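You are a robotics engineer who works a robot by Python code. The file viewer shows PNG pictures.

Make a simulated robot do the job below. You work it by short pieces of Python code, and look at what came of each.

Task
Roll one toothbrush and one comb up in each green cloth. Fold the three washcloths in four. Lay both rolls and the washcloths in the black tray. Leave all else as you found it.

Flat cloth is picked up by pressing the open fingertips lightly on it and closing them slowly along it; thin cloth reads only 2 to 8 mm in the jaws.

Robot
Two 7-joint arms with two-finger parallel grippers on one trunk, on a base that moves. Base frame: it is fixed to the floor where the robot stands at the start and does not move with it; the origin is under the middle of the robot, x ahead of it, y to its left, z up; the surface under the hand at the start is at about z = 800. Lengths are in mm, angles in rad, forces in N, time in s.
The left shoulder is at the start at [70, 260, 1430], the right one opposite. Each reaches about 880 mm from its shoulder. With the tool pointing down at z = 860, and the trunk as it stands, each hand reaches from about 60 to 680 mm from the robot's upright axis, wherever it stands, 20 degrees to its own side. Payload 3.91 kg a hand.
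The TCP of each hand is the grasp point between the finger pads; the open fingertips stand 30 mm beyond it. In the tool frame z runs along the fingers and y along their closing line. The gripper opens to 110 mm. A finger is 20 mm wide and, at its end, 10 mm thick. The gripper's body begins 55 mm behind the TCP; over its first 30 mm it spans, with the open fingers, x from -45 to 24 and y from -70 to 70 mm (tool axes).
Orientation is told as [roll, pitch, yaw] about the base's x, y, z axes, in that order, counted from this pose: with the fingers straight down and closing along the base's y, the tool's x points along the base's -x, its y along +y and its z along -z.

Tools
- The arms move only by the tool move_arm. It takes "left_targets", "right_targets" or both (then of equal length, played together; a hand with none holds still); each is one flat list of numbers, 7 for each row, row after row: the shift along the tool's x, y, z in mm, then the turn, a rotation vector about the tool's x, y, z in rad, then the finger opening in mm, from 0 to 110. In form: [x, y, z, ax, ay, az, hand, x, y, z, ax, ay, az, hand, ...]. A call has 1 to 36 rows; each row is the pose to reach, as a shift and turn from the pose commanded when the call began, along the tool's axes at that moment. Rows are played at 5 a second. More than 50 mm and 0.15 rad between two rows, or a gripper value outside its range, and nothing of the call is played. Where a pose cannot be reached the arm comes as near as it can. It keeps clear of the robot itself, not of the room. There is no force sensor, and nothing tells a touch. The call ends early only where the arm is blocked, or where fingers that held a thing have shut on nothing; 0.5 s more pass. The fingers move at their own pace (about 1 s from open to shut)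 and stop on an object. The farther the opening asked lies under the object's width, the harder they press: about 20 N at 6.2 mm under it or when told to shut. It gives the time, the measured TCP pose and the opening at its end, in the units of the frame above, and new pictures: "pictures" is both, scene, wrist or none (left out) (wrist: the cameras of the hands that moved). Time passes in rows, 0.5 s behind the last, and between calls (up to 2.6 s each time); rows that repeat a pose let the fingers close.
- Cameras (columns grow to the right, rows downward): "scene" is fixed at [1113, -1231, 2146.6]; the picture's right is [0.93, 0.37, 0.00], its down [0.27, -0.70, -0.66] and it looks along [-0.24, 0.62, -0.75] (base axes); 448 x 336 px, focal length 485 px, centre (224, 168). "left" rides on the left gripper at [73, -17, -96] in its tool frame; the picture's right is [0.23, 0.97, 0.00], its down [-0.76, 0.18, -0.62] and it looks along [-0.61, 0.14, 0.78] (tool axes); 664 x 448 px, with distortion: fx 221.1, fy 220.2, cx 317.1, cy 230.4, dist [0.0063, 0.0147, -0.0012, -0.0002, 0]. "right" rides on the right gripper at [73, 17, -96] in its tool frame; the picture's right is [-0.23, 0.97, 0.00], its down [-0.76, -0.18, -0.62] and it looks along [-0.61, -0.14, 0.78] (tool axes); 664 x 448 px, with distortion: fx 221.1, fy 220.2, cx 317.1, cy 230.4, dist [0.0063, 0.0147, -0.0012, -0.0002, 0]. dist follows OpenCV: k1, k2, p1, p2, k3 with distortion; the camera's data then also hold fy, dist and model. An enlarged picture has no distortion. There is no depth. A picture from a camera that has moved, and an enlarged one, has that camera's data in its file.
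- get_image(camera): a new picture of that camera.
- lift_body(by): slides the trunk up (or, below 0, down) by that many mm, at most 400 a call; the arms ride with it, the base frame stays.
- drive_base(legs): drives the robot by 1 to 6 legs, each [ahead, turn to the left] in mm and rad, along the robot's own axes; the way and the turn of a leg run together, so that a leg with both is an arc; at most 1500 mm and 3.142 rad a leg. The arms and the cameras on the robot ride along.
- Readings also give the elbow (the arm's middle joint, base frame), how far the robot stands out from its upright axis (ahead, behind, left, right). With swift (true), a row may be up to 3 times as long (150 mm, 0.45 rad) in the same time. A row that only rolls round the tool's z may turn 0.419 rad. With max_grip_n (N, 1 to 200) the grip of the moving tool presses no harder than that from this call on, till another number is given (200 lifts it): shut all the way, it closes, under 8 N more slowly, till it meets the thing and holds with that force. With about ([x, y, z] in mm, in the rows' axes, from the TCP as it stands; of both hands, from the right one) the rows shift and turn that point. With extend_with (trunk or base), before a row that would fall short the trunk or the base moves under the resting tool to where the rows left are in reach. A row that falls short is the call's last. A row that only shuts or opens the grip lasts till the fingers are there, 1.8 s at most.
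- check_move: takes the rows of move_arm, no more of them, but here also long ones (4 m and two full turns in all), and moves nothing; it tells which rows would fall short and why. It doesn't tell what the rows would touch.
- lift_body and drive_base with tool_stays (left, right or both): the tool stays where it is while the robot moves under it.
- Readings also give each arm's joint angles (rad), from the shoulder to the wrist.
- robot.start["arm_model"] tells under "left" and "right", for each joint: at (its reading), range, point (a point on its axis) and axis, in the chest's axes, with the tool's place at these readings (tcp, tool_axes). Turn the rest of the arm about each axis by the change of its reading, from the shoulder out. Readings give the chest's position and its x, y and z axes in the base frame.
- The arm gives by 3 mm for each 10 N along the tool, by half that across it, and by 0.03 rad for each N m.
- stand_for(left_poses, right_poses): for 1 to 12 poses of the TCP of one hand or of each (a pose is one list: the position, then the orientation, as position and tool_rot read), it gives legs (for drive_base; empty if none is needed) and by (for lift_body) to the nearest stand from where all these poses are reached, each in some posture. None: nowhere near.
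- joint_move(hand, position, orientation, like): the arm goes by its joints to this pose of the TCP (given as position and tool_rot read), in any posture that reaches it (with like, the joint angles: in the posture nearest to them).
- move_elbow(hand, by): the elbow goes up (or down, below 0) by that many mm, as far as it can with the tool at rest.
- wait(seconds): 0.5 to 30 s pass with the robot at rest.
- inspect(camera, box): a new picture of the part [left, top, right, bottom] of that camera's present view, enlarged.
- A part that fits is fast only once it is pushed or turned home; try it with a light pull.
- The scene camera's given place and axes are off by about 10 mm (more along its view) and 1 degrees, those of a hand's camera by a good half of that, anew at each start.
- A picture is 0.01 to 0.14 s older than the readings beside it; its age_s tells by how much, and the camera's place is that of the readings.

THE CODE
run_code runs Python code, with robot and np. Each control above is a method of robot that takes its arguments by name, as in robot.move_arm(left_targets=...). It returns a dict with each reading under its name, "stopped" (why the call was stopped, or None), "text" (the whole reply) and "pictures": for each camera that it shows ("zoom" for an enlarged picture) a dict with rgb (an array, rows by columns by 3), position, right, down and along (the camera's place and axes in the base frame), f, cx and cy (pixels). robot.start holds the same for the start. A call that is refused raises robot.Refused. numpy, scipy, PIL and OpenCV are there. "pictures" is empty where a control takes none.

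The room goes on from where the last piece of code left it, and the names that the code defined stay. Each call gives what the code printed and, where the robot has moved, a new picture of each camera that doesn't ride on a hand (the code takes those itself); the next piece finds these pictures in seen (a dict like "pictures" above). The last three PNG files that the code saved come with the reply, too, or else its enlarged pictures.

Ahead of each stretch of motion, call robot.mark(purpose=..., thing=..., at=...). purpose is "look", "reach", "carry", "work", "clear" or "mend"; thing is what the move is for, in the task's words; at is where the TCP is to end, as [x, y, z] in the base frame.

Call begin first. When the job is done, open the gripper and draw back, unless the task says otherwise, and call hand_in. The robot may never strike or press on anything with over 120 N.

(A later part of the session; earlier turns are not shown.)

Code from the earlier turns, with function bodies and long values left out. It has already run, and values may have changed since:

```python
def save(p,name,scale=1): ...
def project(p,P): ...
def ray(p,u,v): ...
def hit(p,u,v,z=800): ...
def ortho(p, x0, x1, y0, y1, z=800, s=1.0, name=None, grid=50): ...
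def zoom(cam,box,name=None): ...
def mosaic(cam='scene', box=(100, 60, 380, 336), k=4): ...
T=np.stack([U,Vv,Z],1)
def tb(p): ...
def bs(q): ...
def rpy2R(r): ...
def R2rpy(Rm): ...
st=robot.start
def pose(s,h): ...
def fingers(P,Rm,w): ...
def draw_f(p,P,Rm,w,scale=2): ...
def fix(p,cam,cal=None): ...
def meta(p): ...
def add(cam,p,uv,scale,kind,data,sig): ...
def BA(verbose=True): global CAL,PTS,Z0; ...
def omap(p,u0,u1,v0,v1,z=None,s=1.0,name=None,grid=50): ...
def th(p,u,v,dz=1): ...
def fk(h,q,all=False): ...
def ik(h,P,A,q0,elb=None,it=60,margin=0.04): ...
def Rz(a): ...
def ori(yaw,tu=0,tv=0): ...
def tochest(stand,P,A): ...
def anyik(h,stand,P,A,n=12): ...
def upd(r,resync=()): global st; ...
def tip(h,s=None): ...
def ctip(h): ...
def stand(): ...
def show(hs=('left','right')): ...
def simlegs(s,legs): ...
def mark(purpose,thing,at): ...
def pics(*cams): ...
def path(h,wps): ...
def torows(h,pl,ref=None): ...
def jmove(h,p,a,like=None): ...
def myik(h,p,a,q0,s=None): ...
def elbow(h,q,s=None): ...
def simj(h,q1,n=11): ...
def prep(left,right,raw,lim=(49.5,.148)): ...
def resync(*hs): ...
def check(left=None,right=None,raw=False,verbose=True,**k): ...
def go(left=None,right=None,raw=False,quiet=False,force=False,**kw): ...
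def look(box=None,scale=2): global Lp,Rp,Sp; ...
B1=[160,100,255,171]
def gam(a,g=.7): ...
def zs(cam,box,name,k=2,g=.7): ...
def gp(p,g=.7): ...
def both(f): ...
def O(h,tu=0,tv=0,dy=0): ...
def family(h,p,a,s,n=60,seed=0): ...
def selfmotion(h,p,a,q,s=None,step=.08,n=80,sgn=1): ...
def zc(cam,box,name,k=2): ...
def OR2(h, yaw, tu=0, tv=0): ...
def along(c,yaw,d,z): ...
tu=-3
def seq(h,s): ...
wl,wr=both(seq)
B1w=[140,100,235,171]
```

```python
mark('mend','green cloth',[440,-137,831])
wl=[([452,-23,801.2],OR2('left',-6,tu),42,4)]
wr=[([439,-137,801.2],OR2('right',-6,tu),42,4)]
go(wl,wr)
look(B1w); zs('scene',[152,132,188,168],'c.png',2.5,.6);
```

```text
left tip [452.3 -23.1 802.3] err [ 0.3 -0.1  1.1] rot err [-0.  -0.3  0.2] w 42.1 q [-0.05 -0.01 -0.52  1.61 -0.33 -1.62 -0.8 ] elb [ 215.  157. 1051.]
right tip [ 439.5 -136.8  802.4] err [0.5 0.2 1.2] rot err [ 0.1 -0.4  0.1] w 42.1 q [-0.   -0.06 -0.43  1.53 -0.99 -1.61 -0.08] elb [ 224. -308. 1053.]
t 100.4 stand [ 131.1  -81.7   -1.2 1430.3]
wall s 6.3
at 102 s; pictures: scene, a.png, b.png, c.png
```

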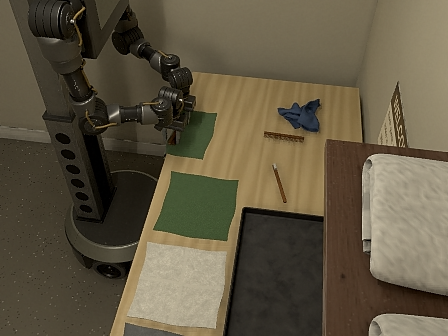

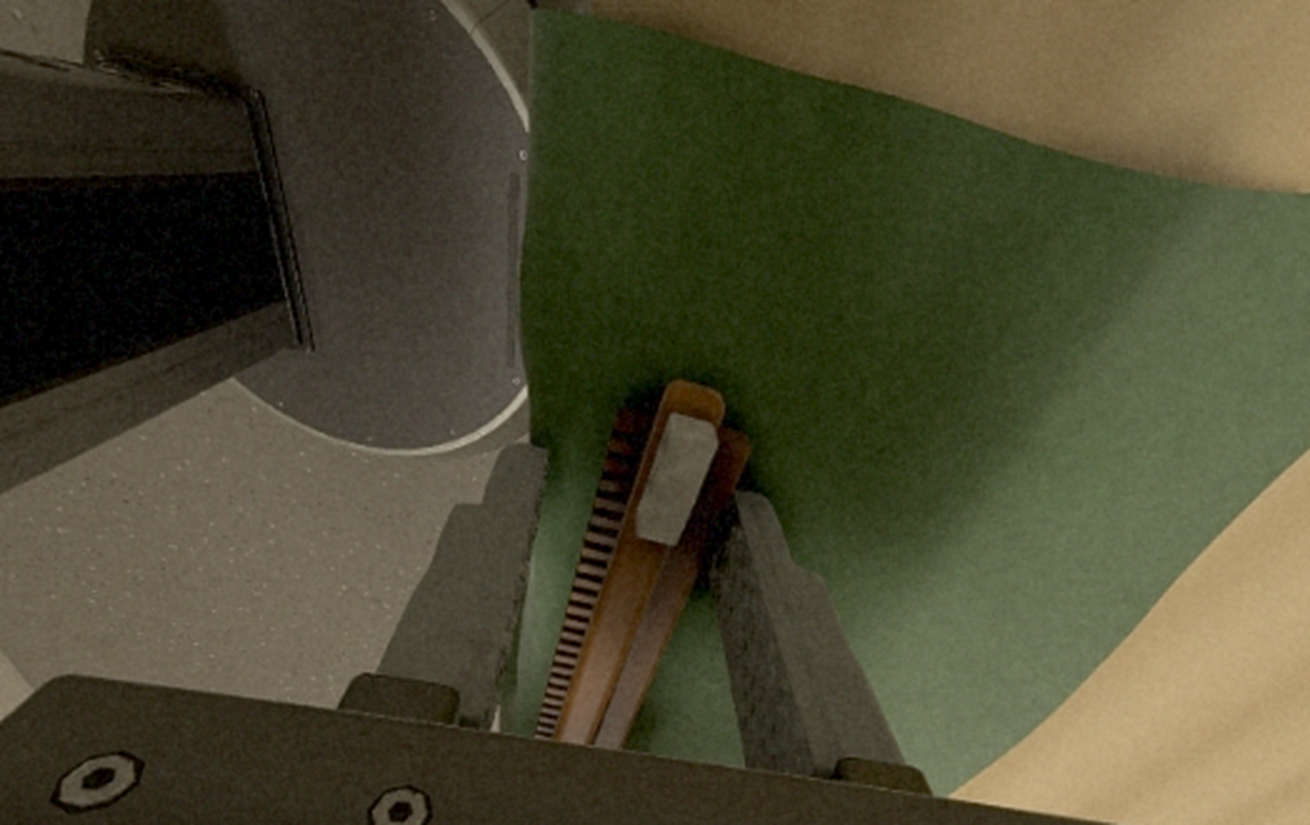

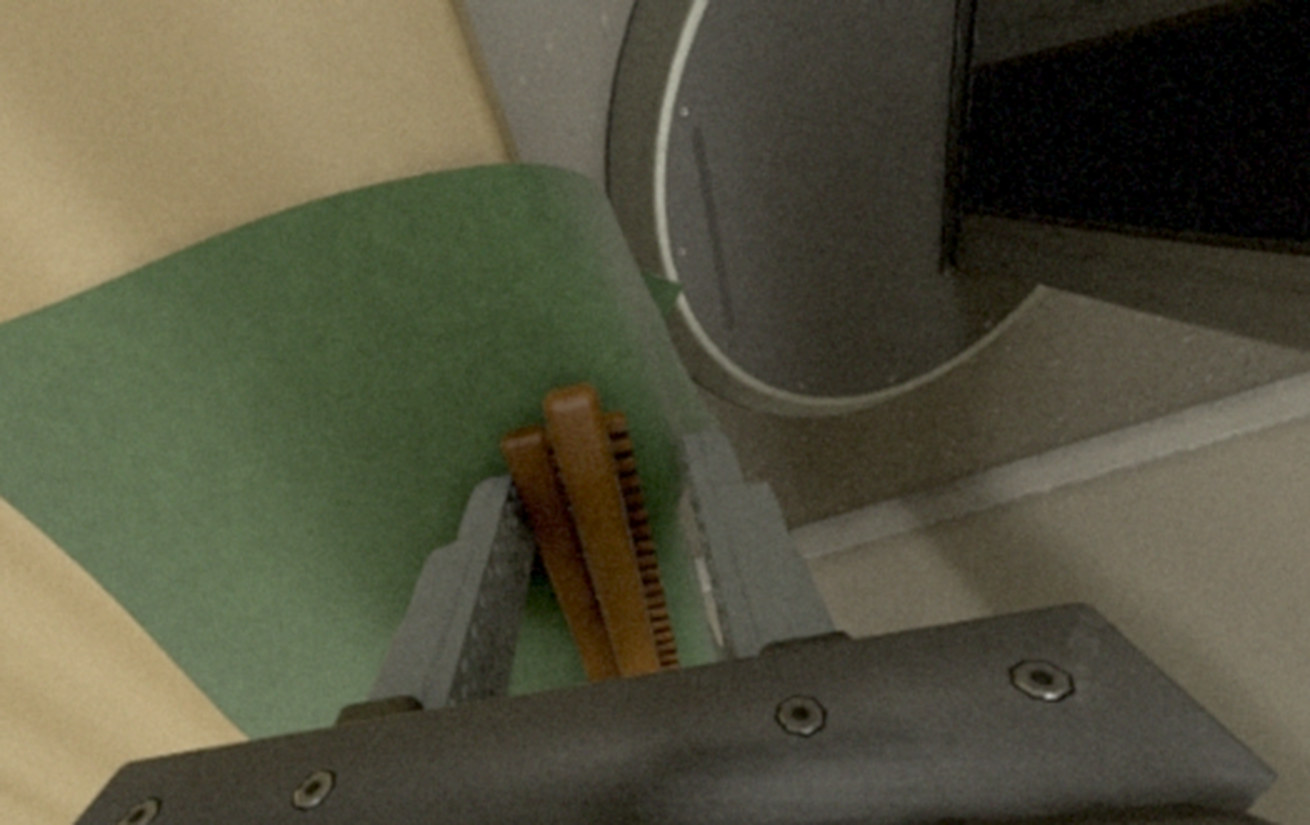

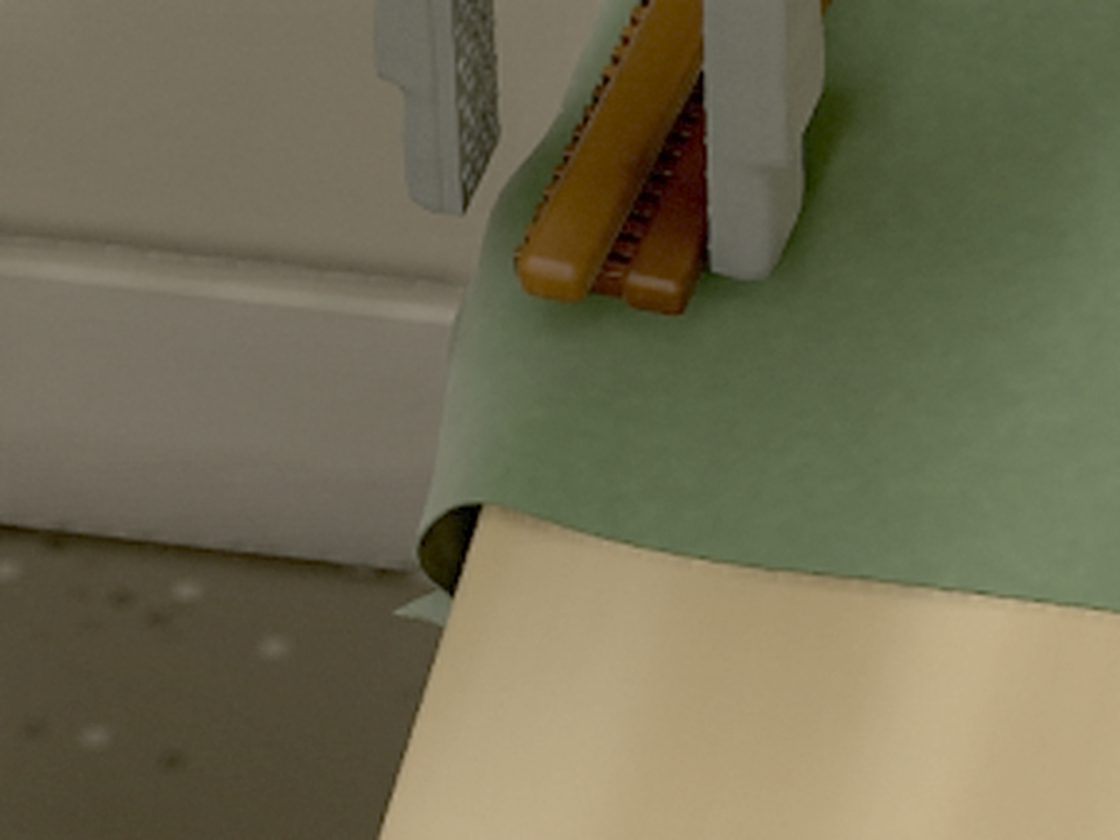

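```python
mark('mend','green cloth',[508,-23,831])
wl=[([508,-23,801.2],OR2('left',-1,tu),42,8)]
wr=[([506,-137,801.2],OR2('right',-1,tu),42,8)]
go(wl,wr)
look(B1w)
```

```text
left tip [508.1 -22.6 802.2] err [0.1 0.4 1. ] rot err [ 0.2 -0.4 -0.1] w 41.9 q [ 0.06 -0.06 -0.45  1.47 -0.31 -1.6  -0.8 ] elb [ 259.  138. 1056.]
right tip [ 506.  -137.2  802.5] err [-0.  -0.2  1.3] rot err [-0.2 -0.3  0.1] w 41.3 q [ 0.17 -0.09 -0.4   1.33 -0.99 -1.57 -0.18] elb [ 289. -300. 1065.]
t 103.7 stand [ 130.6  -81.7   -1.2 1430.3]
wall s 8.3
at 105 s; pictures: scene, a.png, b.png, c.png
```

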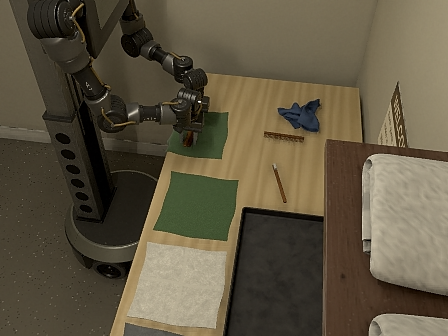

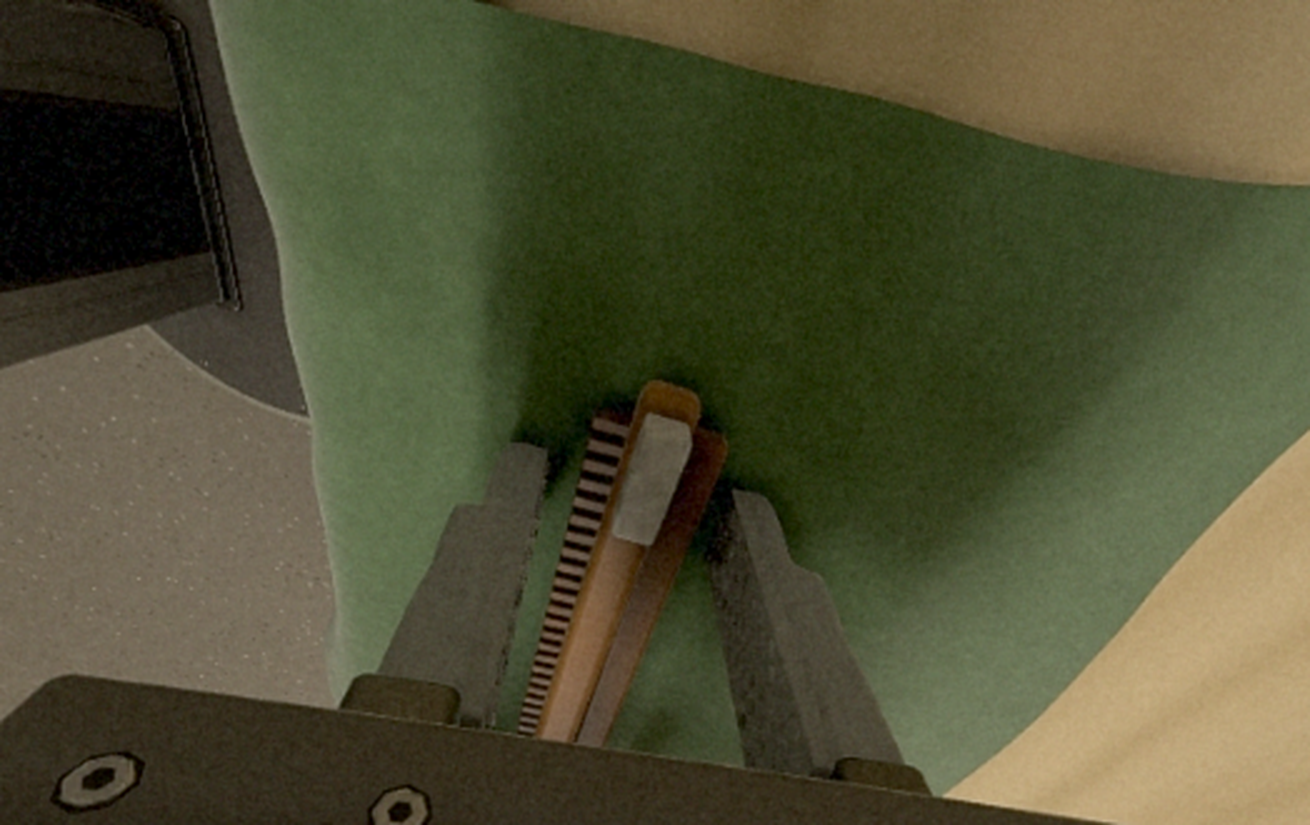

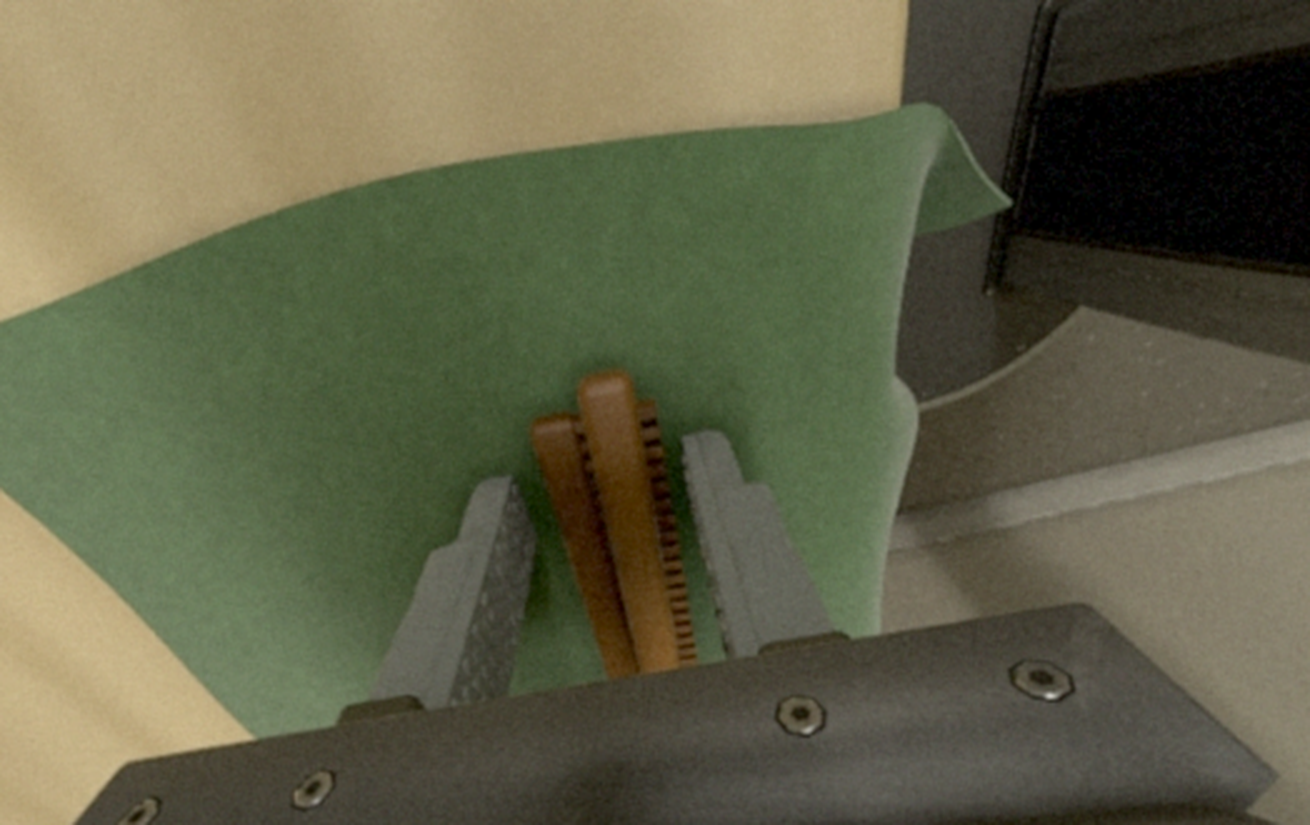

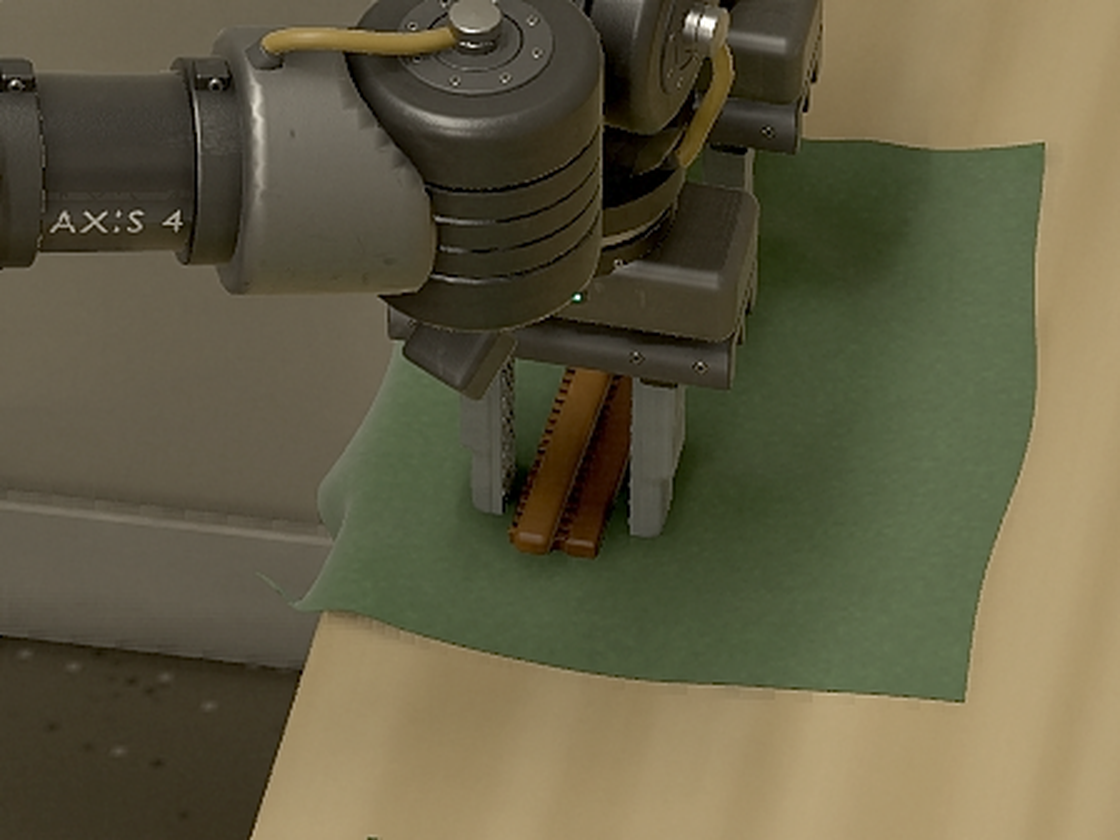

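```python
mark('reach','green cloth',[374,10,815])
def seq(h,s):
    u=508 if s>0 else 506
    return [([u,-80+57*s,826],OR2(h,-1,0),42,2),([440,-80+80*s,838],O(h,30),46,4),([398,-80+88*s,803],O(h,58),50,5)]
wl,wr=both(seq); go(wl,wr)
look(B1w)
```

```text
left tip [398.1   8.6 803.2] err [0.1 0.6 0.2] rot err [-0.1 -0.1 -0.2] w 51.2 q [ 0.63 -0.04 -2.56  1.52 -0.5  -1.92  1.5 ] elb [ 409.  141. 1111.]
right tip [ 397.2 -167.9  802.9] err [-0.8  0.1 -0.1] rot err [-0.3  0.2  0.2] w 50.7 q [ 0.64 -0.07 -2.56  1.51 -0.54 -1.89  1.5 ] elb [ 401. -306. 1113.]
t 108.3 stand [ 130.8  -81.9   -1.2 1430.1]
wall s 7.2
at 108 s; pictures: scene, a.png, b.png, c.png
```

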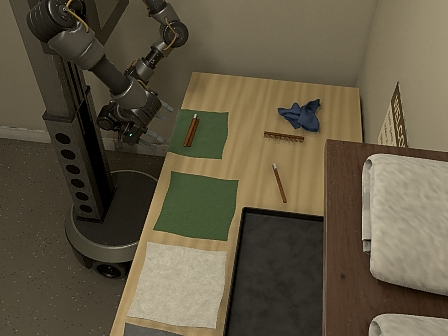

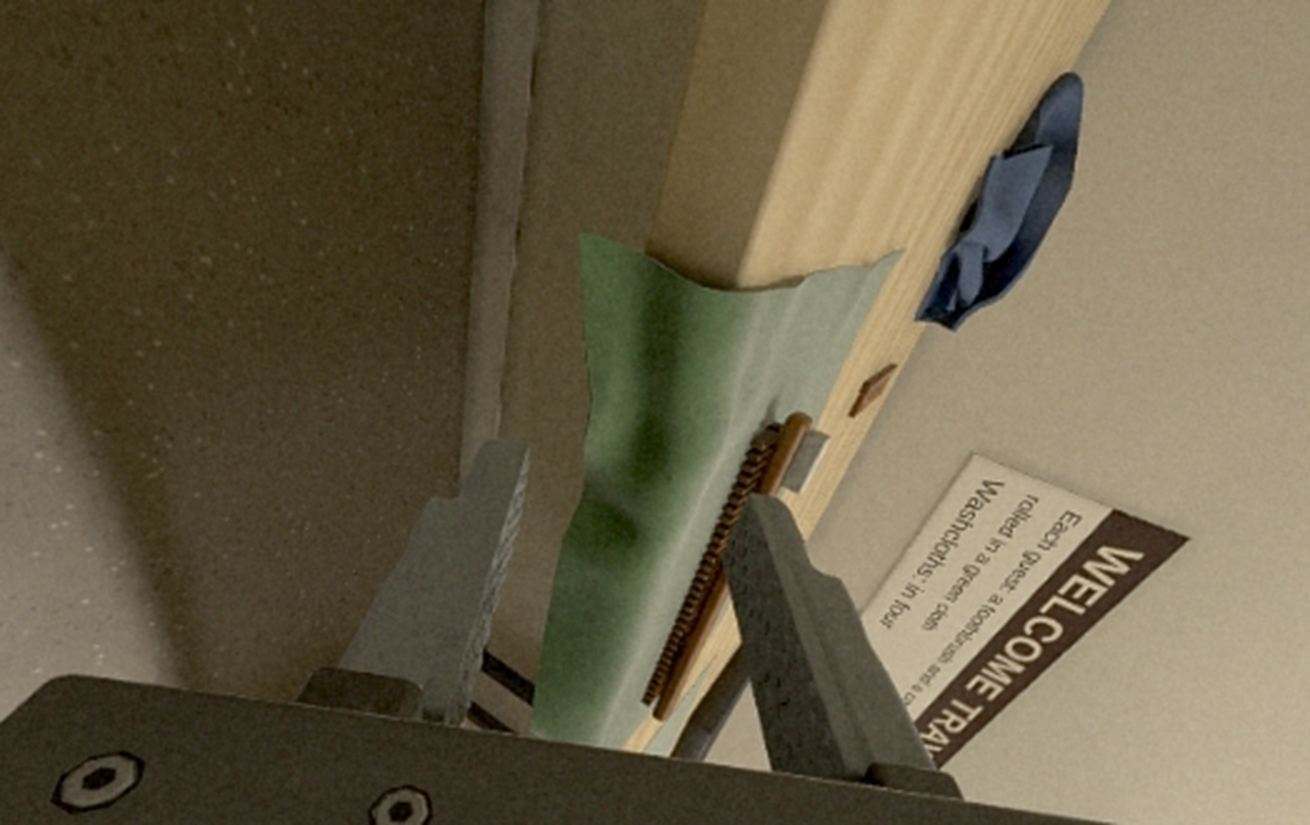

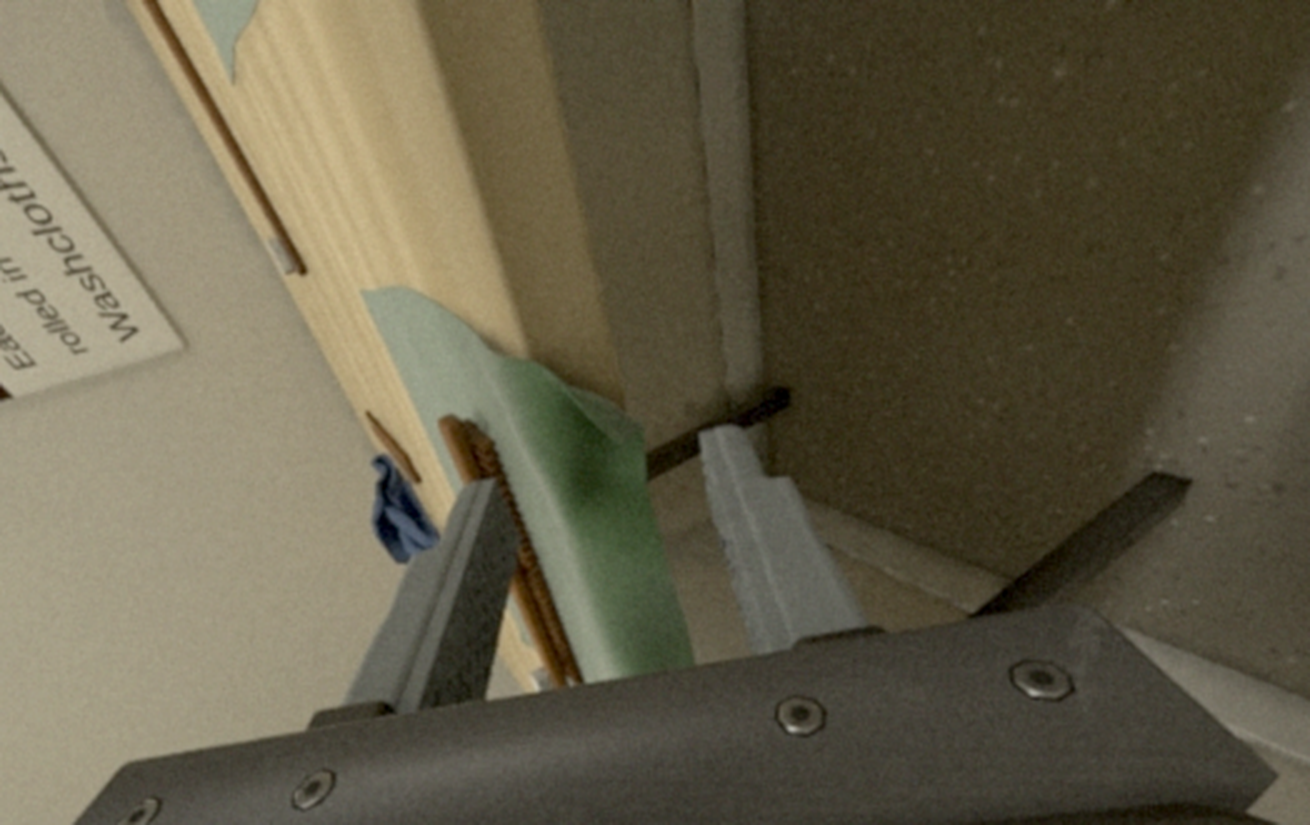

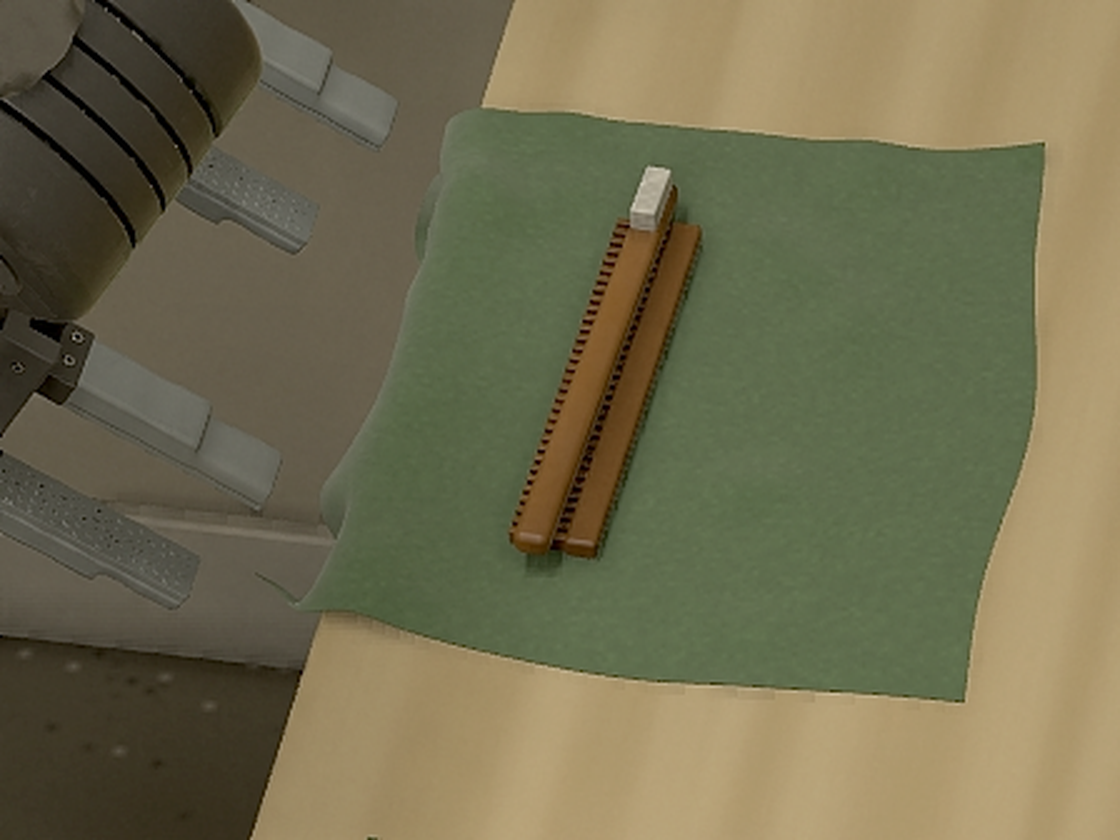

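```python
def lr(p,h,x,y): q=fix(p,h); return tb(q['position']),tb(ray(q,x/2.5+70,y/2.5))
def atu(r,u): return r[0]+r[1]*(u-r[0][0])/r[1][0]
def sr(p,x,y,k=2.5): q=fix(p,'scene'); return tb(q['position']),tb(ray(q,x/k,y/k))
def tri(*rs):
    A=sum(np.eye(3)-np.outer(d,d) for o,d in rs); b=sum((np.eye(3)-np.outer(d,d))@o for o,d in rs); X=np.linalg.solve(A,b)
    return X.round(1),[round(float(np.linalg.norm(np.cross(X-o,d))),1) for o,d in rs]
print('table face bottom',atu(lr(Lp,'left',680,100),434),'top',atu(lr(Lp,'left',790,100),434))
for n,(p,h,x,y) in dict(lcorner=(Lp,'left',580,232),l1=(Lp,'left',592,390),l2=(Lp,'left',583,490),l3=(Lp,'left',560,545),l4=(Lp,'left',535,700),rc=(Rp,'right',642,430),r1=(Rp,'right',647,490),r2=(Rp,'right',670,580),r3=(Rp,'right',693,660)).items():
    r=lr(p,h,x,y); print(n,[atu(r,u).round() for u in (410,420,430)])
print(tri(lr(Rp,'right',642,430),sr(Sp,258,573)))
omap(gp(fix(Sp,'scene')),400,700,-240,100,z=801,s=3.5,name='a.png',grid=10)
zs('right',[250,120,420,290],'b.png',2,.6);zs('left',[240,80,420,300],'c.png',2,.6);
```

```text
table face bottom [434.    85.53 771.33] top [434.    89.72 795.8 ]
lcorner [array([410.,  59., 767.]), array([420.,  57., 760.]), array([430.,  56., 754.])]
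l1 [array([410.,  27., 778.]), array([420.,  23., 772.]), array([430.,  19., 766.])]
l2 [array([410.,  -0., 782.]), array([420.,  -7., 776.]), array([430., -13., 771.])]
l3 [array([410., -22., 778.]), array([420., -30., 772.]), array([430., -39., 766.])]
l4 [array([410., -95., 781.]), array([ 420., -110.,  775.]), array([ 430., -125.,  770.])]
rc [array([ 410., -172.,  781.]), array([ 420., -167.,  775.]), array([ 430., -162.,  770.])]
r1 [array([ 410., -153.,  784.]), array([ 420., -147.,  778.]), array([ 430., -141.,  773.])]
r2 [array([ 410., -117.,  783.]), array([ 420., -108.,  777.]), array([430., -99., 771.])]
r3 [array([410., -75., 780.]), array([420., -62., 774.]), array([430., -50., 769.])]
(array([ 405.2, -172.4,  785.6]), [2.3, 2.3])
at 108 s; pictures: a.png, b.png, c.png
```

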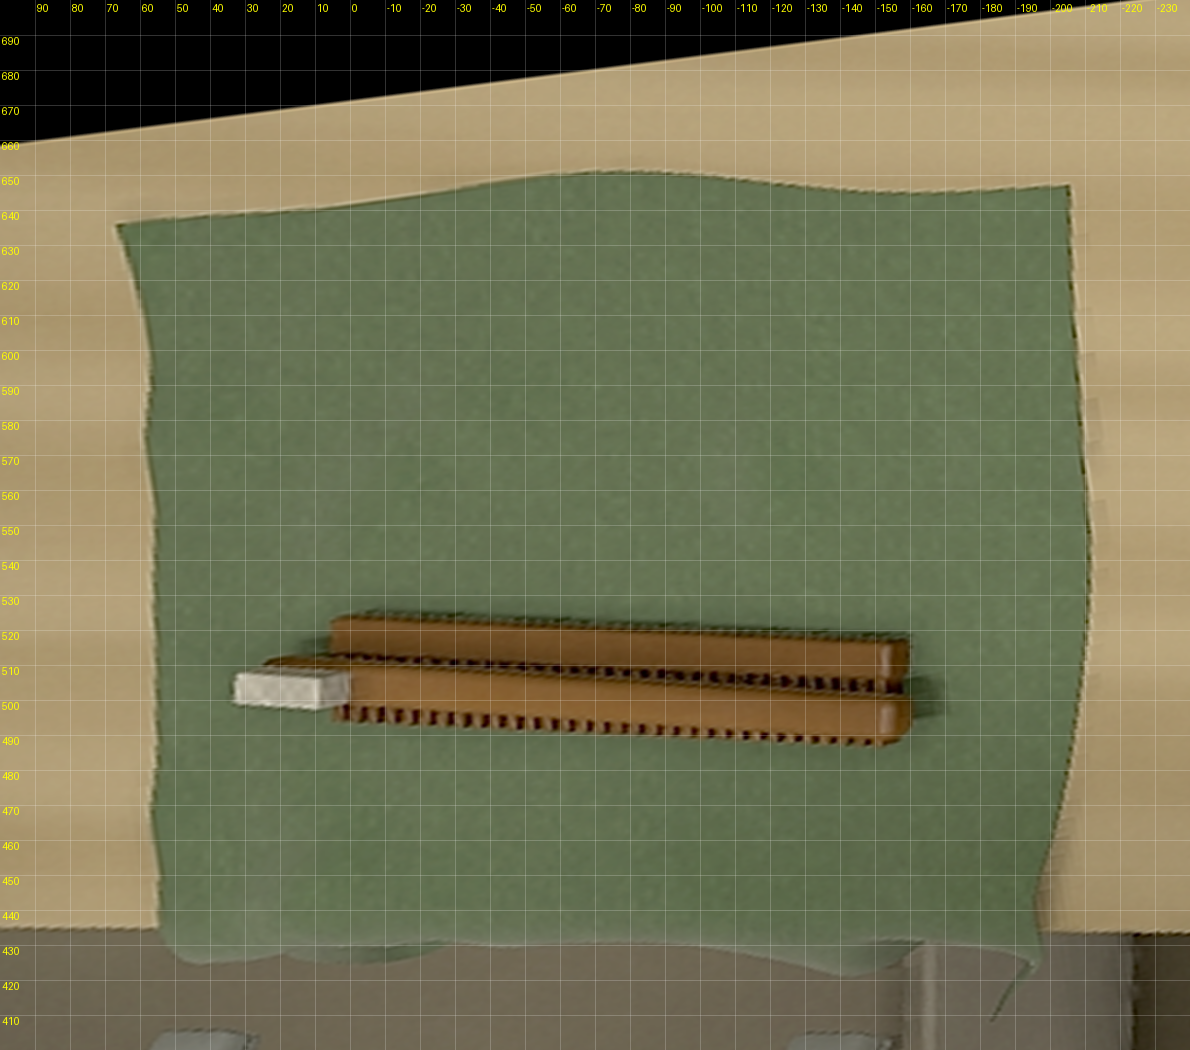

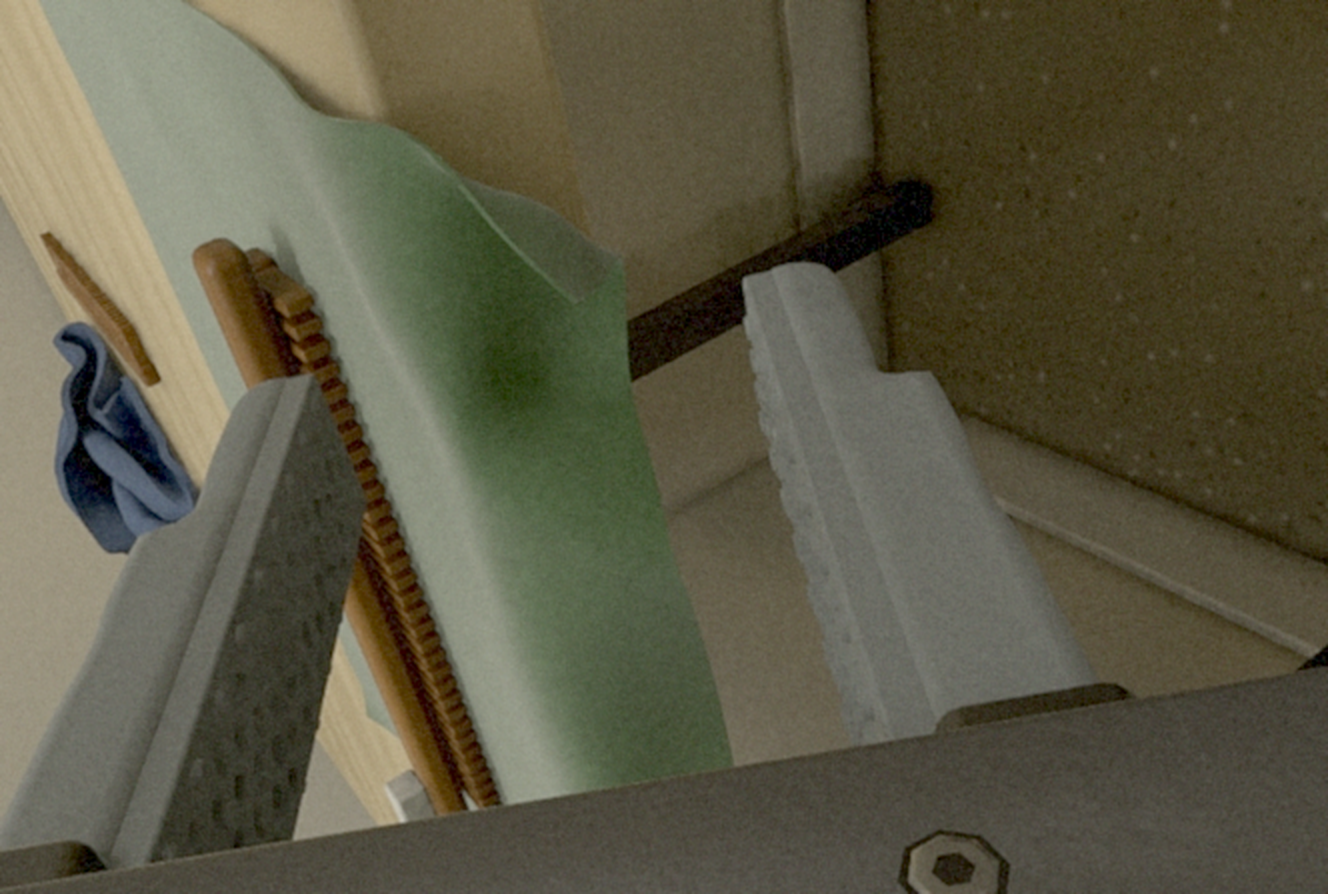

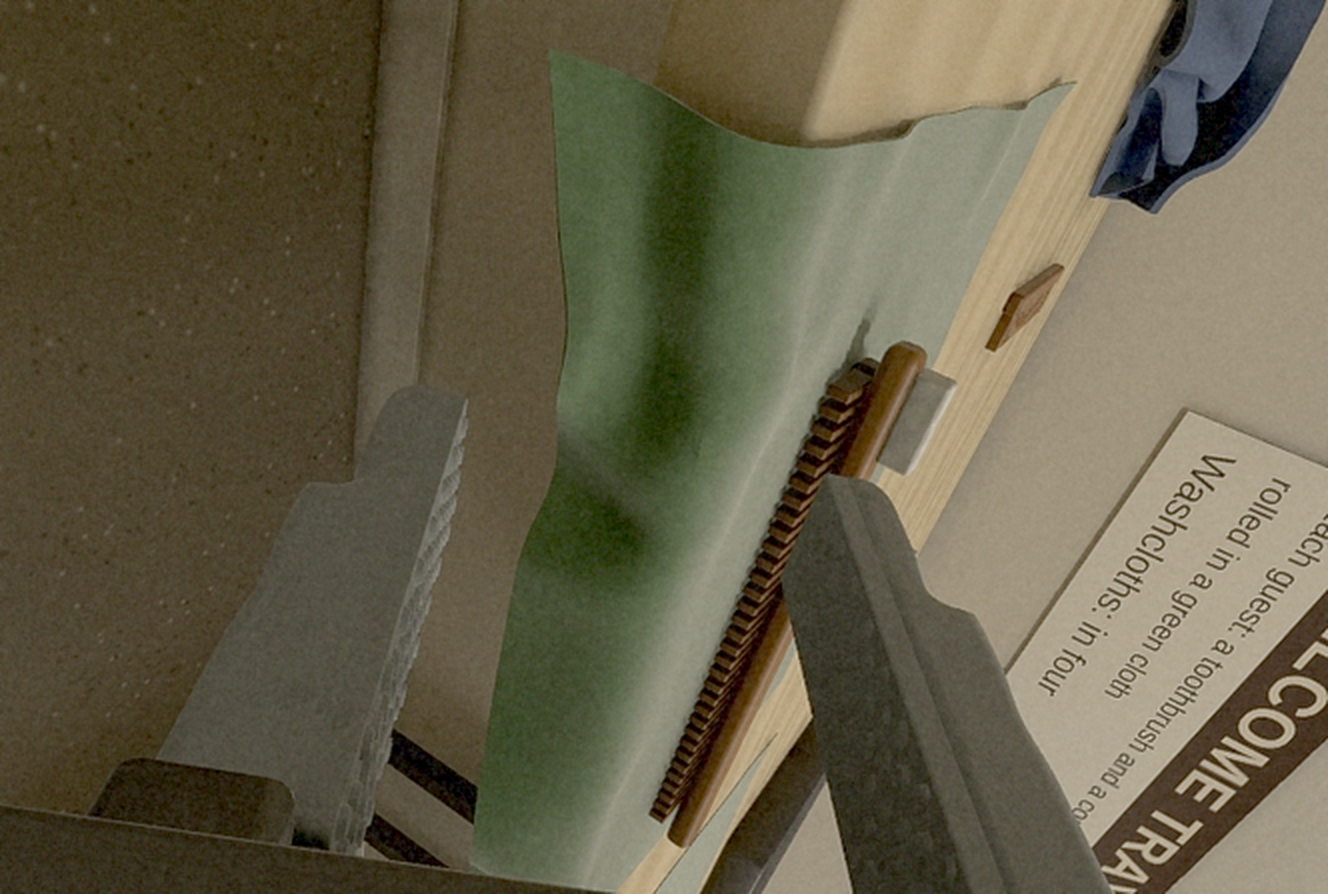

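```python
def lowtip(u,z,w,tu,v):
    c=np.array([np.cos(np.radians(tu)),np.sin(np.radians(tu))]); return [u+c[0]*w/2,v,z+c[1]*w/2]
mark('work','green cloth',[388,0,806])
def seq(h,s):
    v=0 if s>0 else -150; tu=55
    return [(lowtip(u,z,w,tu,v),O(h,tu),w,n) for u,z,w,n in ((400,752,70,3),(438,748,72,3),(439,755,70,1),(431,762,64,2),(423,769,52,2))]
wl,wr=both(seq); go(wl,wr)
look(B1w)
```

```text
left tip [437.9   0.6 790.2] err [ 0.   0.6 -0.1] rot err [-0.1 -0.  -0.1] w 52.0 q [ 0.71 -0.05 -2.55  1.49 -0.5  -1.76  1.49] elb [ 431.  135. 1127.]
right tip [ 436.7 -150.3  790.3] err [-1.3 -0.3 -0. ] rot err [-0.4  0.2  0.2] w 51.5 q [ 0.7  -0.1  -2.53  1.45 -0.55 -1.73  1.48] elb [ 420. -295. 1128.]
t 111.5 stand [ 131.6  -81.8   -1.2 1430.1]
wall s 14.2
at 112 s; pictures: scene, a.png, b.png, c.png
```

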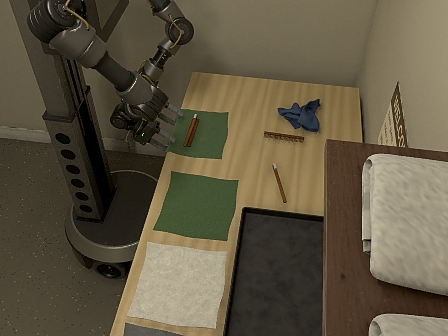

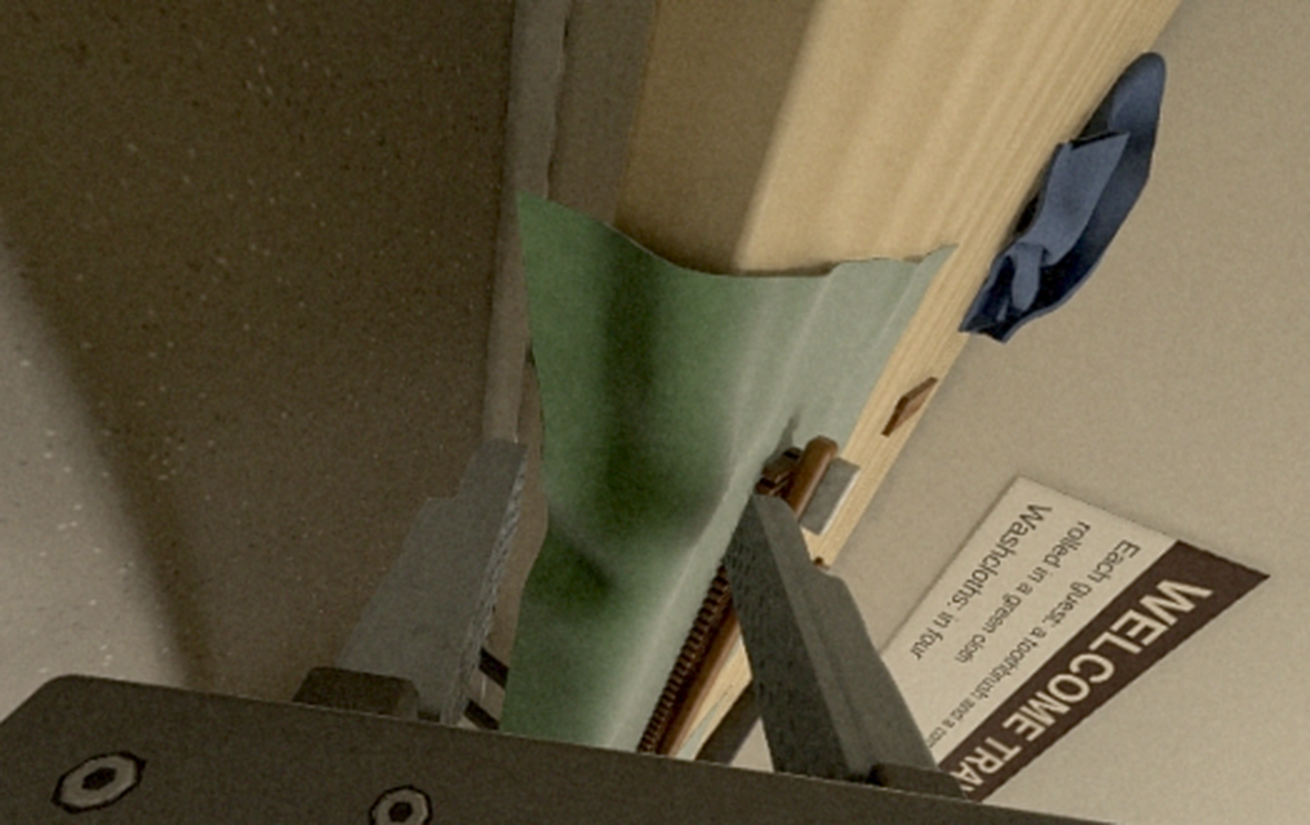

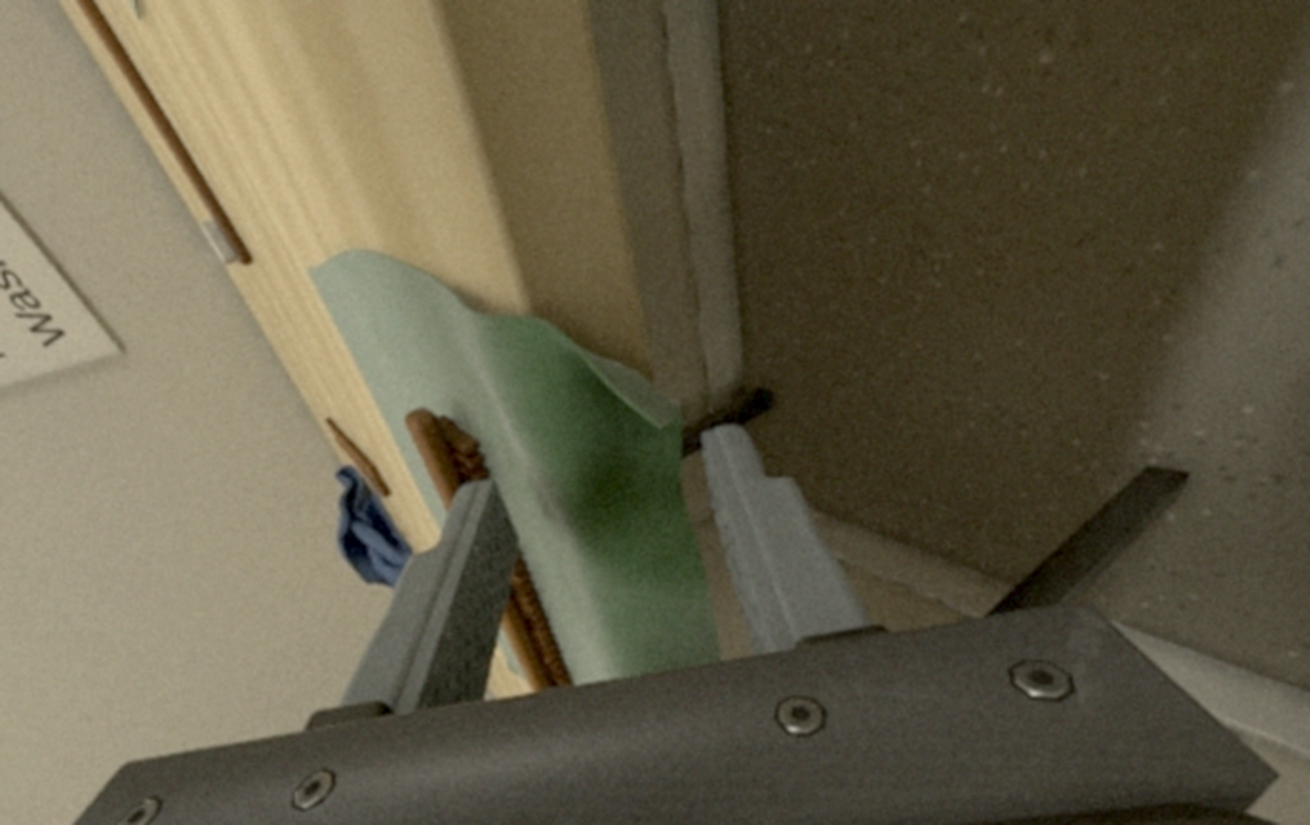

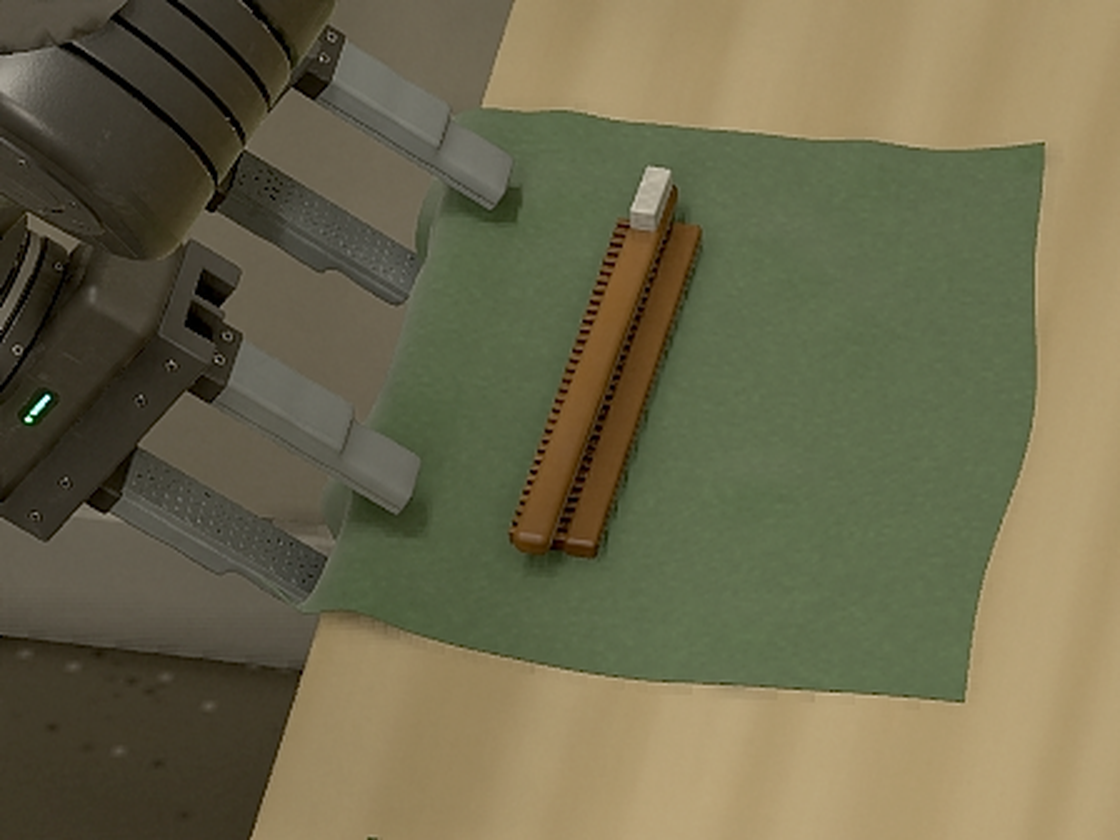

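```python
def camat(h,tp,A):
    # told camera for an earlier tool pose, from the present one
    P1,A1=pose(st,h); p=dict(meta(Lp if h=='left' else Rp)); A0=T@A; P0=bs(tp)-30*A0[:,2]; M=A0@A1.T
    p['position']=P0+M@(p['position']-P1)
    for k in ('right','down','along'): p[k]=M@p[k]
    return p
Lo=camat('left',[398.1,8.6,803.2],O('left',58)); Ro=camat('right',[397.2,-167.9,802.9],O('right',58))
print('l corner',tri(lr(Lo,'left',580,232),lr(Lp,'left',519,192)))
print('l kink',tri(lr(Lo,'left',583,492),lr(Lp,'left',549,525)))
print('l kink2',tri(lr(Lo,'left',562,542),lr(Lp,'left',525,582)))
print('r c2',tri(lr(Ro,'right',642,428),lr(Rp,'right',682,405)))
for n,(p,h,x,y) in dict(l1=(Lp,'left',545,440),l2=(Lp,'left',549,525),l3=(Lp,'left',525,582),r1=(Rp,'right',682,480),r2=(Rp,'right',700,560),rc=(Rp,'right',660,428)).items():
    r=lr(p,h,x,y); print(n,[atu(r,u).round() for u in (410,420,430)])
```

```text
l corner (array([421.1,  57.3, 759.5]), [0.1, 0.1])
l kink (array([446.5, -24.4, 760.9]), [0.6, 0.6])
l kink2 (array([443.3, -47.2, 758.2]), [0.8, 0.8])
r c2 (array([ 414. , -171.4,  779. ]), [1.0, 1.0])
l1 [array([410.,  23., 782.]), array([420.,  17., 774.]), array([430.,  11., 767.])]
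l2 [array([410.,   6., 786.]), array([420.,  -2., 779.]), array([430., -10., 772.])]
l3 [array([410., -12., 783.]), array([420., -22., 775.]), array([430., -33., 768.])]
r1 [array([ 410., -159.,  785.]), array([ 420., -152.,  778.]), array([ 430., -145.,  771.])]
r2 [array([ 410., -136.,  784.]), array([ 420., -126.,  777.]), array([ 430., -117.,  769.])]
rc [array([ 410., -172.,  789.]), array([ 420., -167.,  782.]), array([ 430., -162.,  775.])]
at 112 s; pictures: none, as the robot has not moved
```

```python
import inspect as _i
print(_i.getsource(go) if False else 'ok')
show(('left','right'))
look(B1)
```

```text
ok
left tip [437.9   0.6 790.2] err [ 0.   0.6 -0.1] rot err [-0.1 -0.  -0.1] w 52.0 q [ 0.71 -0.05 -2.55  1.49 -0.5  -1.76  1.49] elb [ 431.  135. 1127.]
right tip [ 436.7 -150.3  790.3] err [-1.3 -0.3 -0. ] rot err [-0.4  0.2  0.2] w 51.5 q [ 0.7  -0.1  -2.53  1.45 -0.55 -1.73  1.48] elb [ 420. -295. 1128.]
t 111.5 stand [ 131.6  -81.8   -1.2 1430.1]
at 112 s; pictures: a.png, b.png, c.png
```

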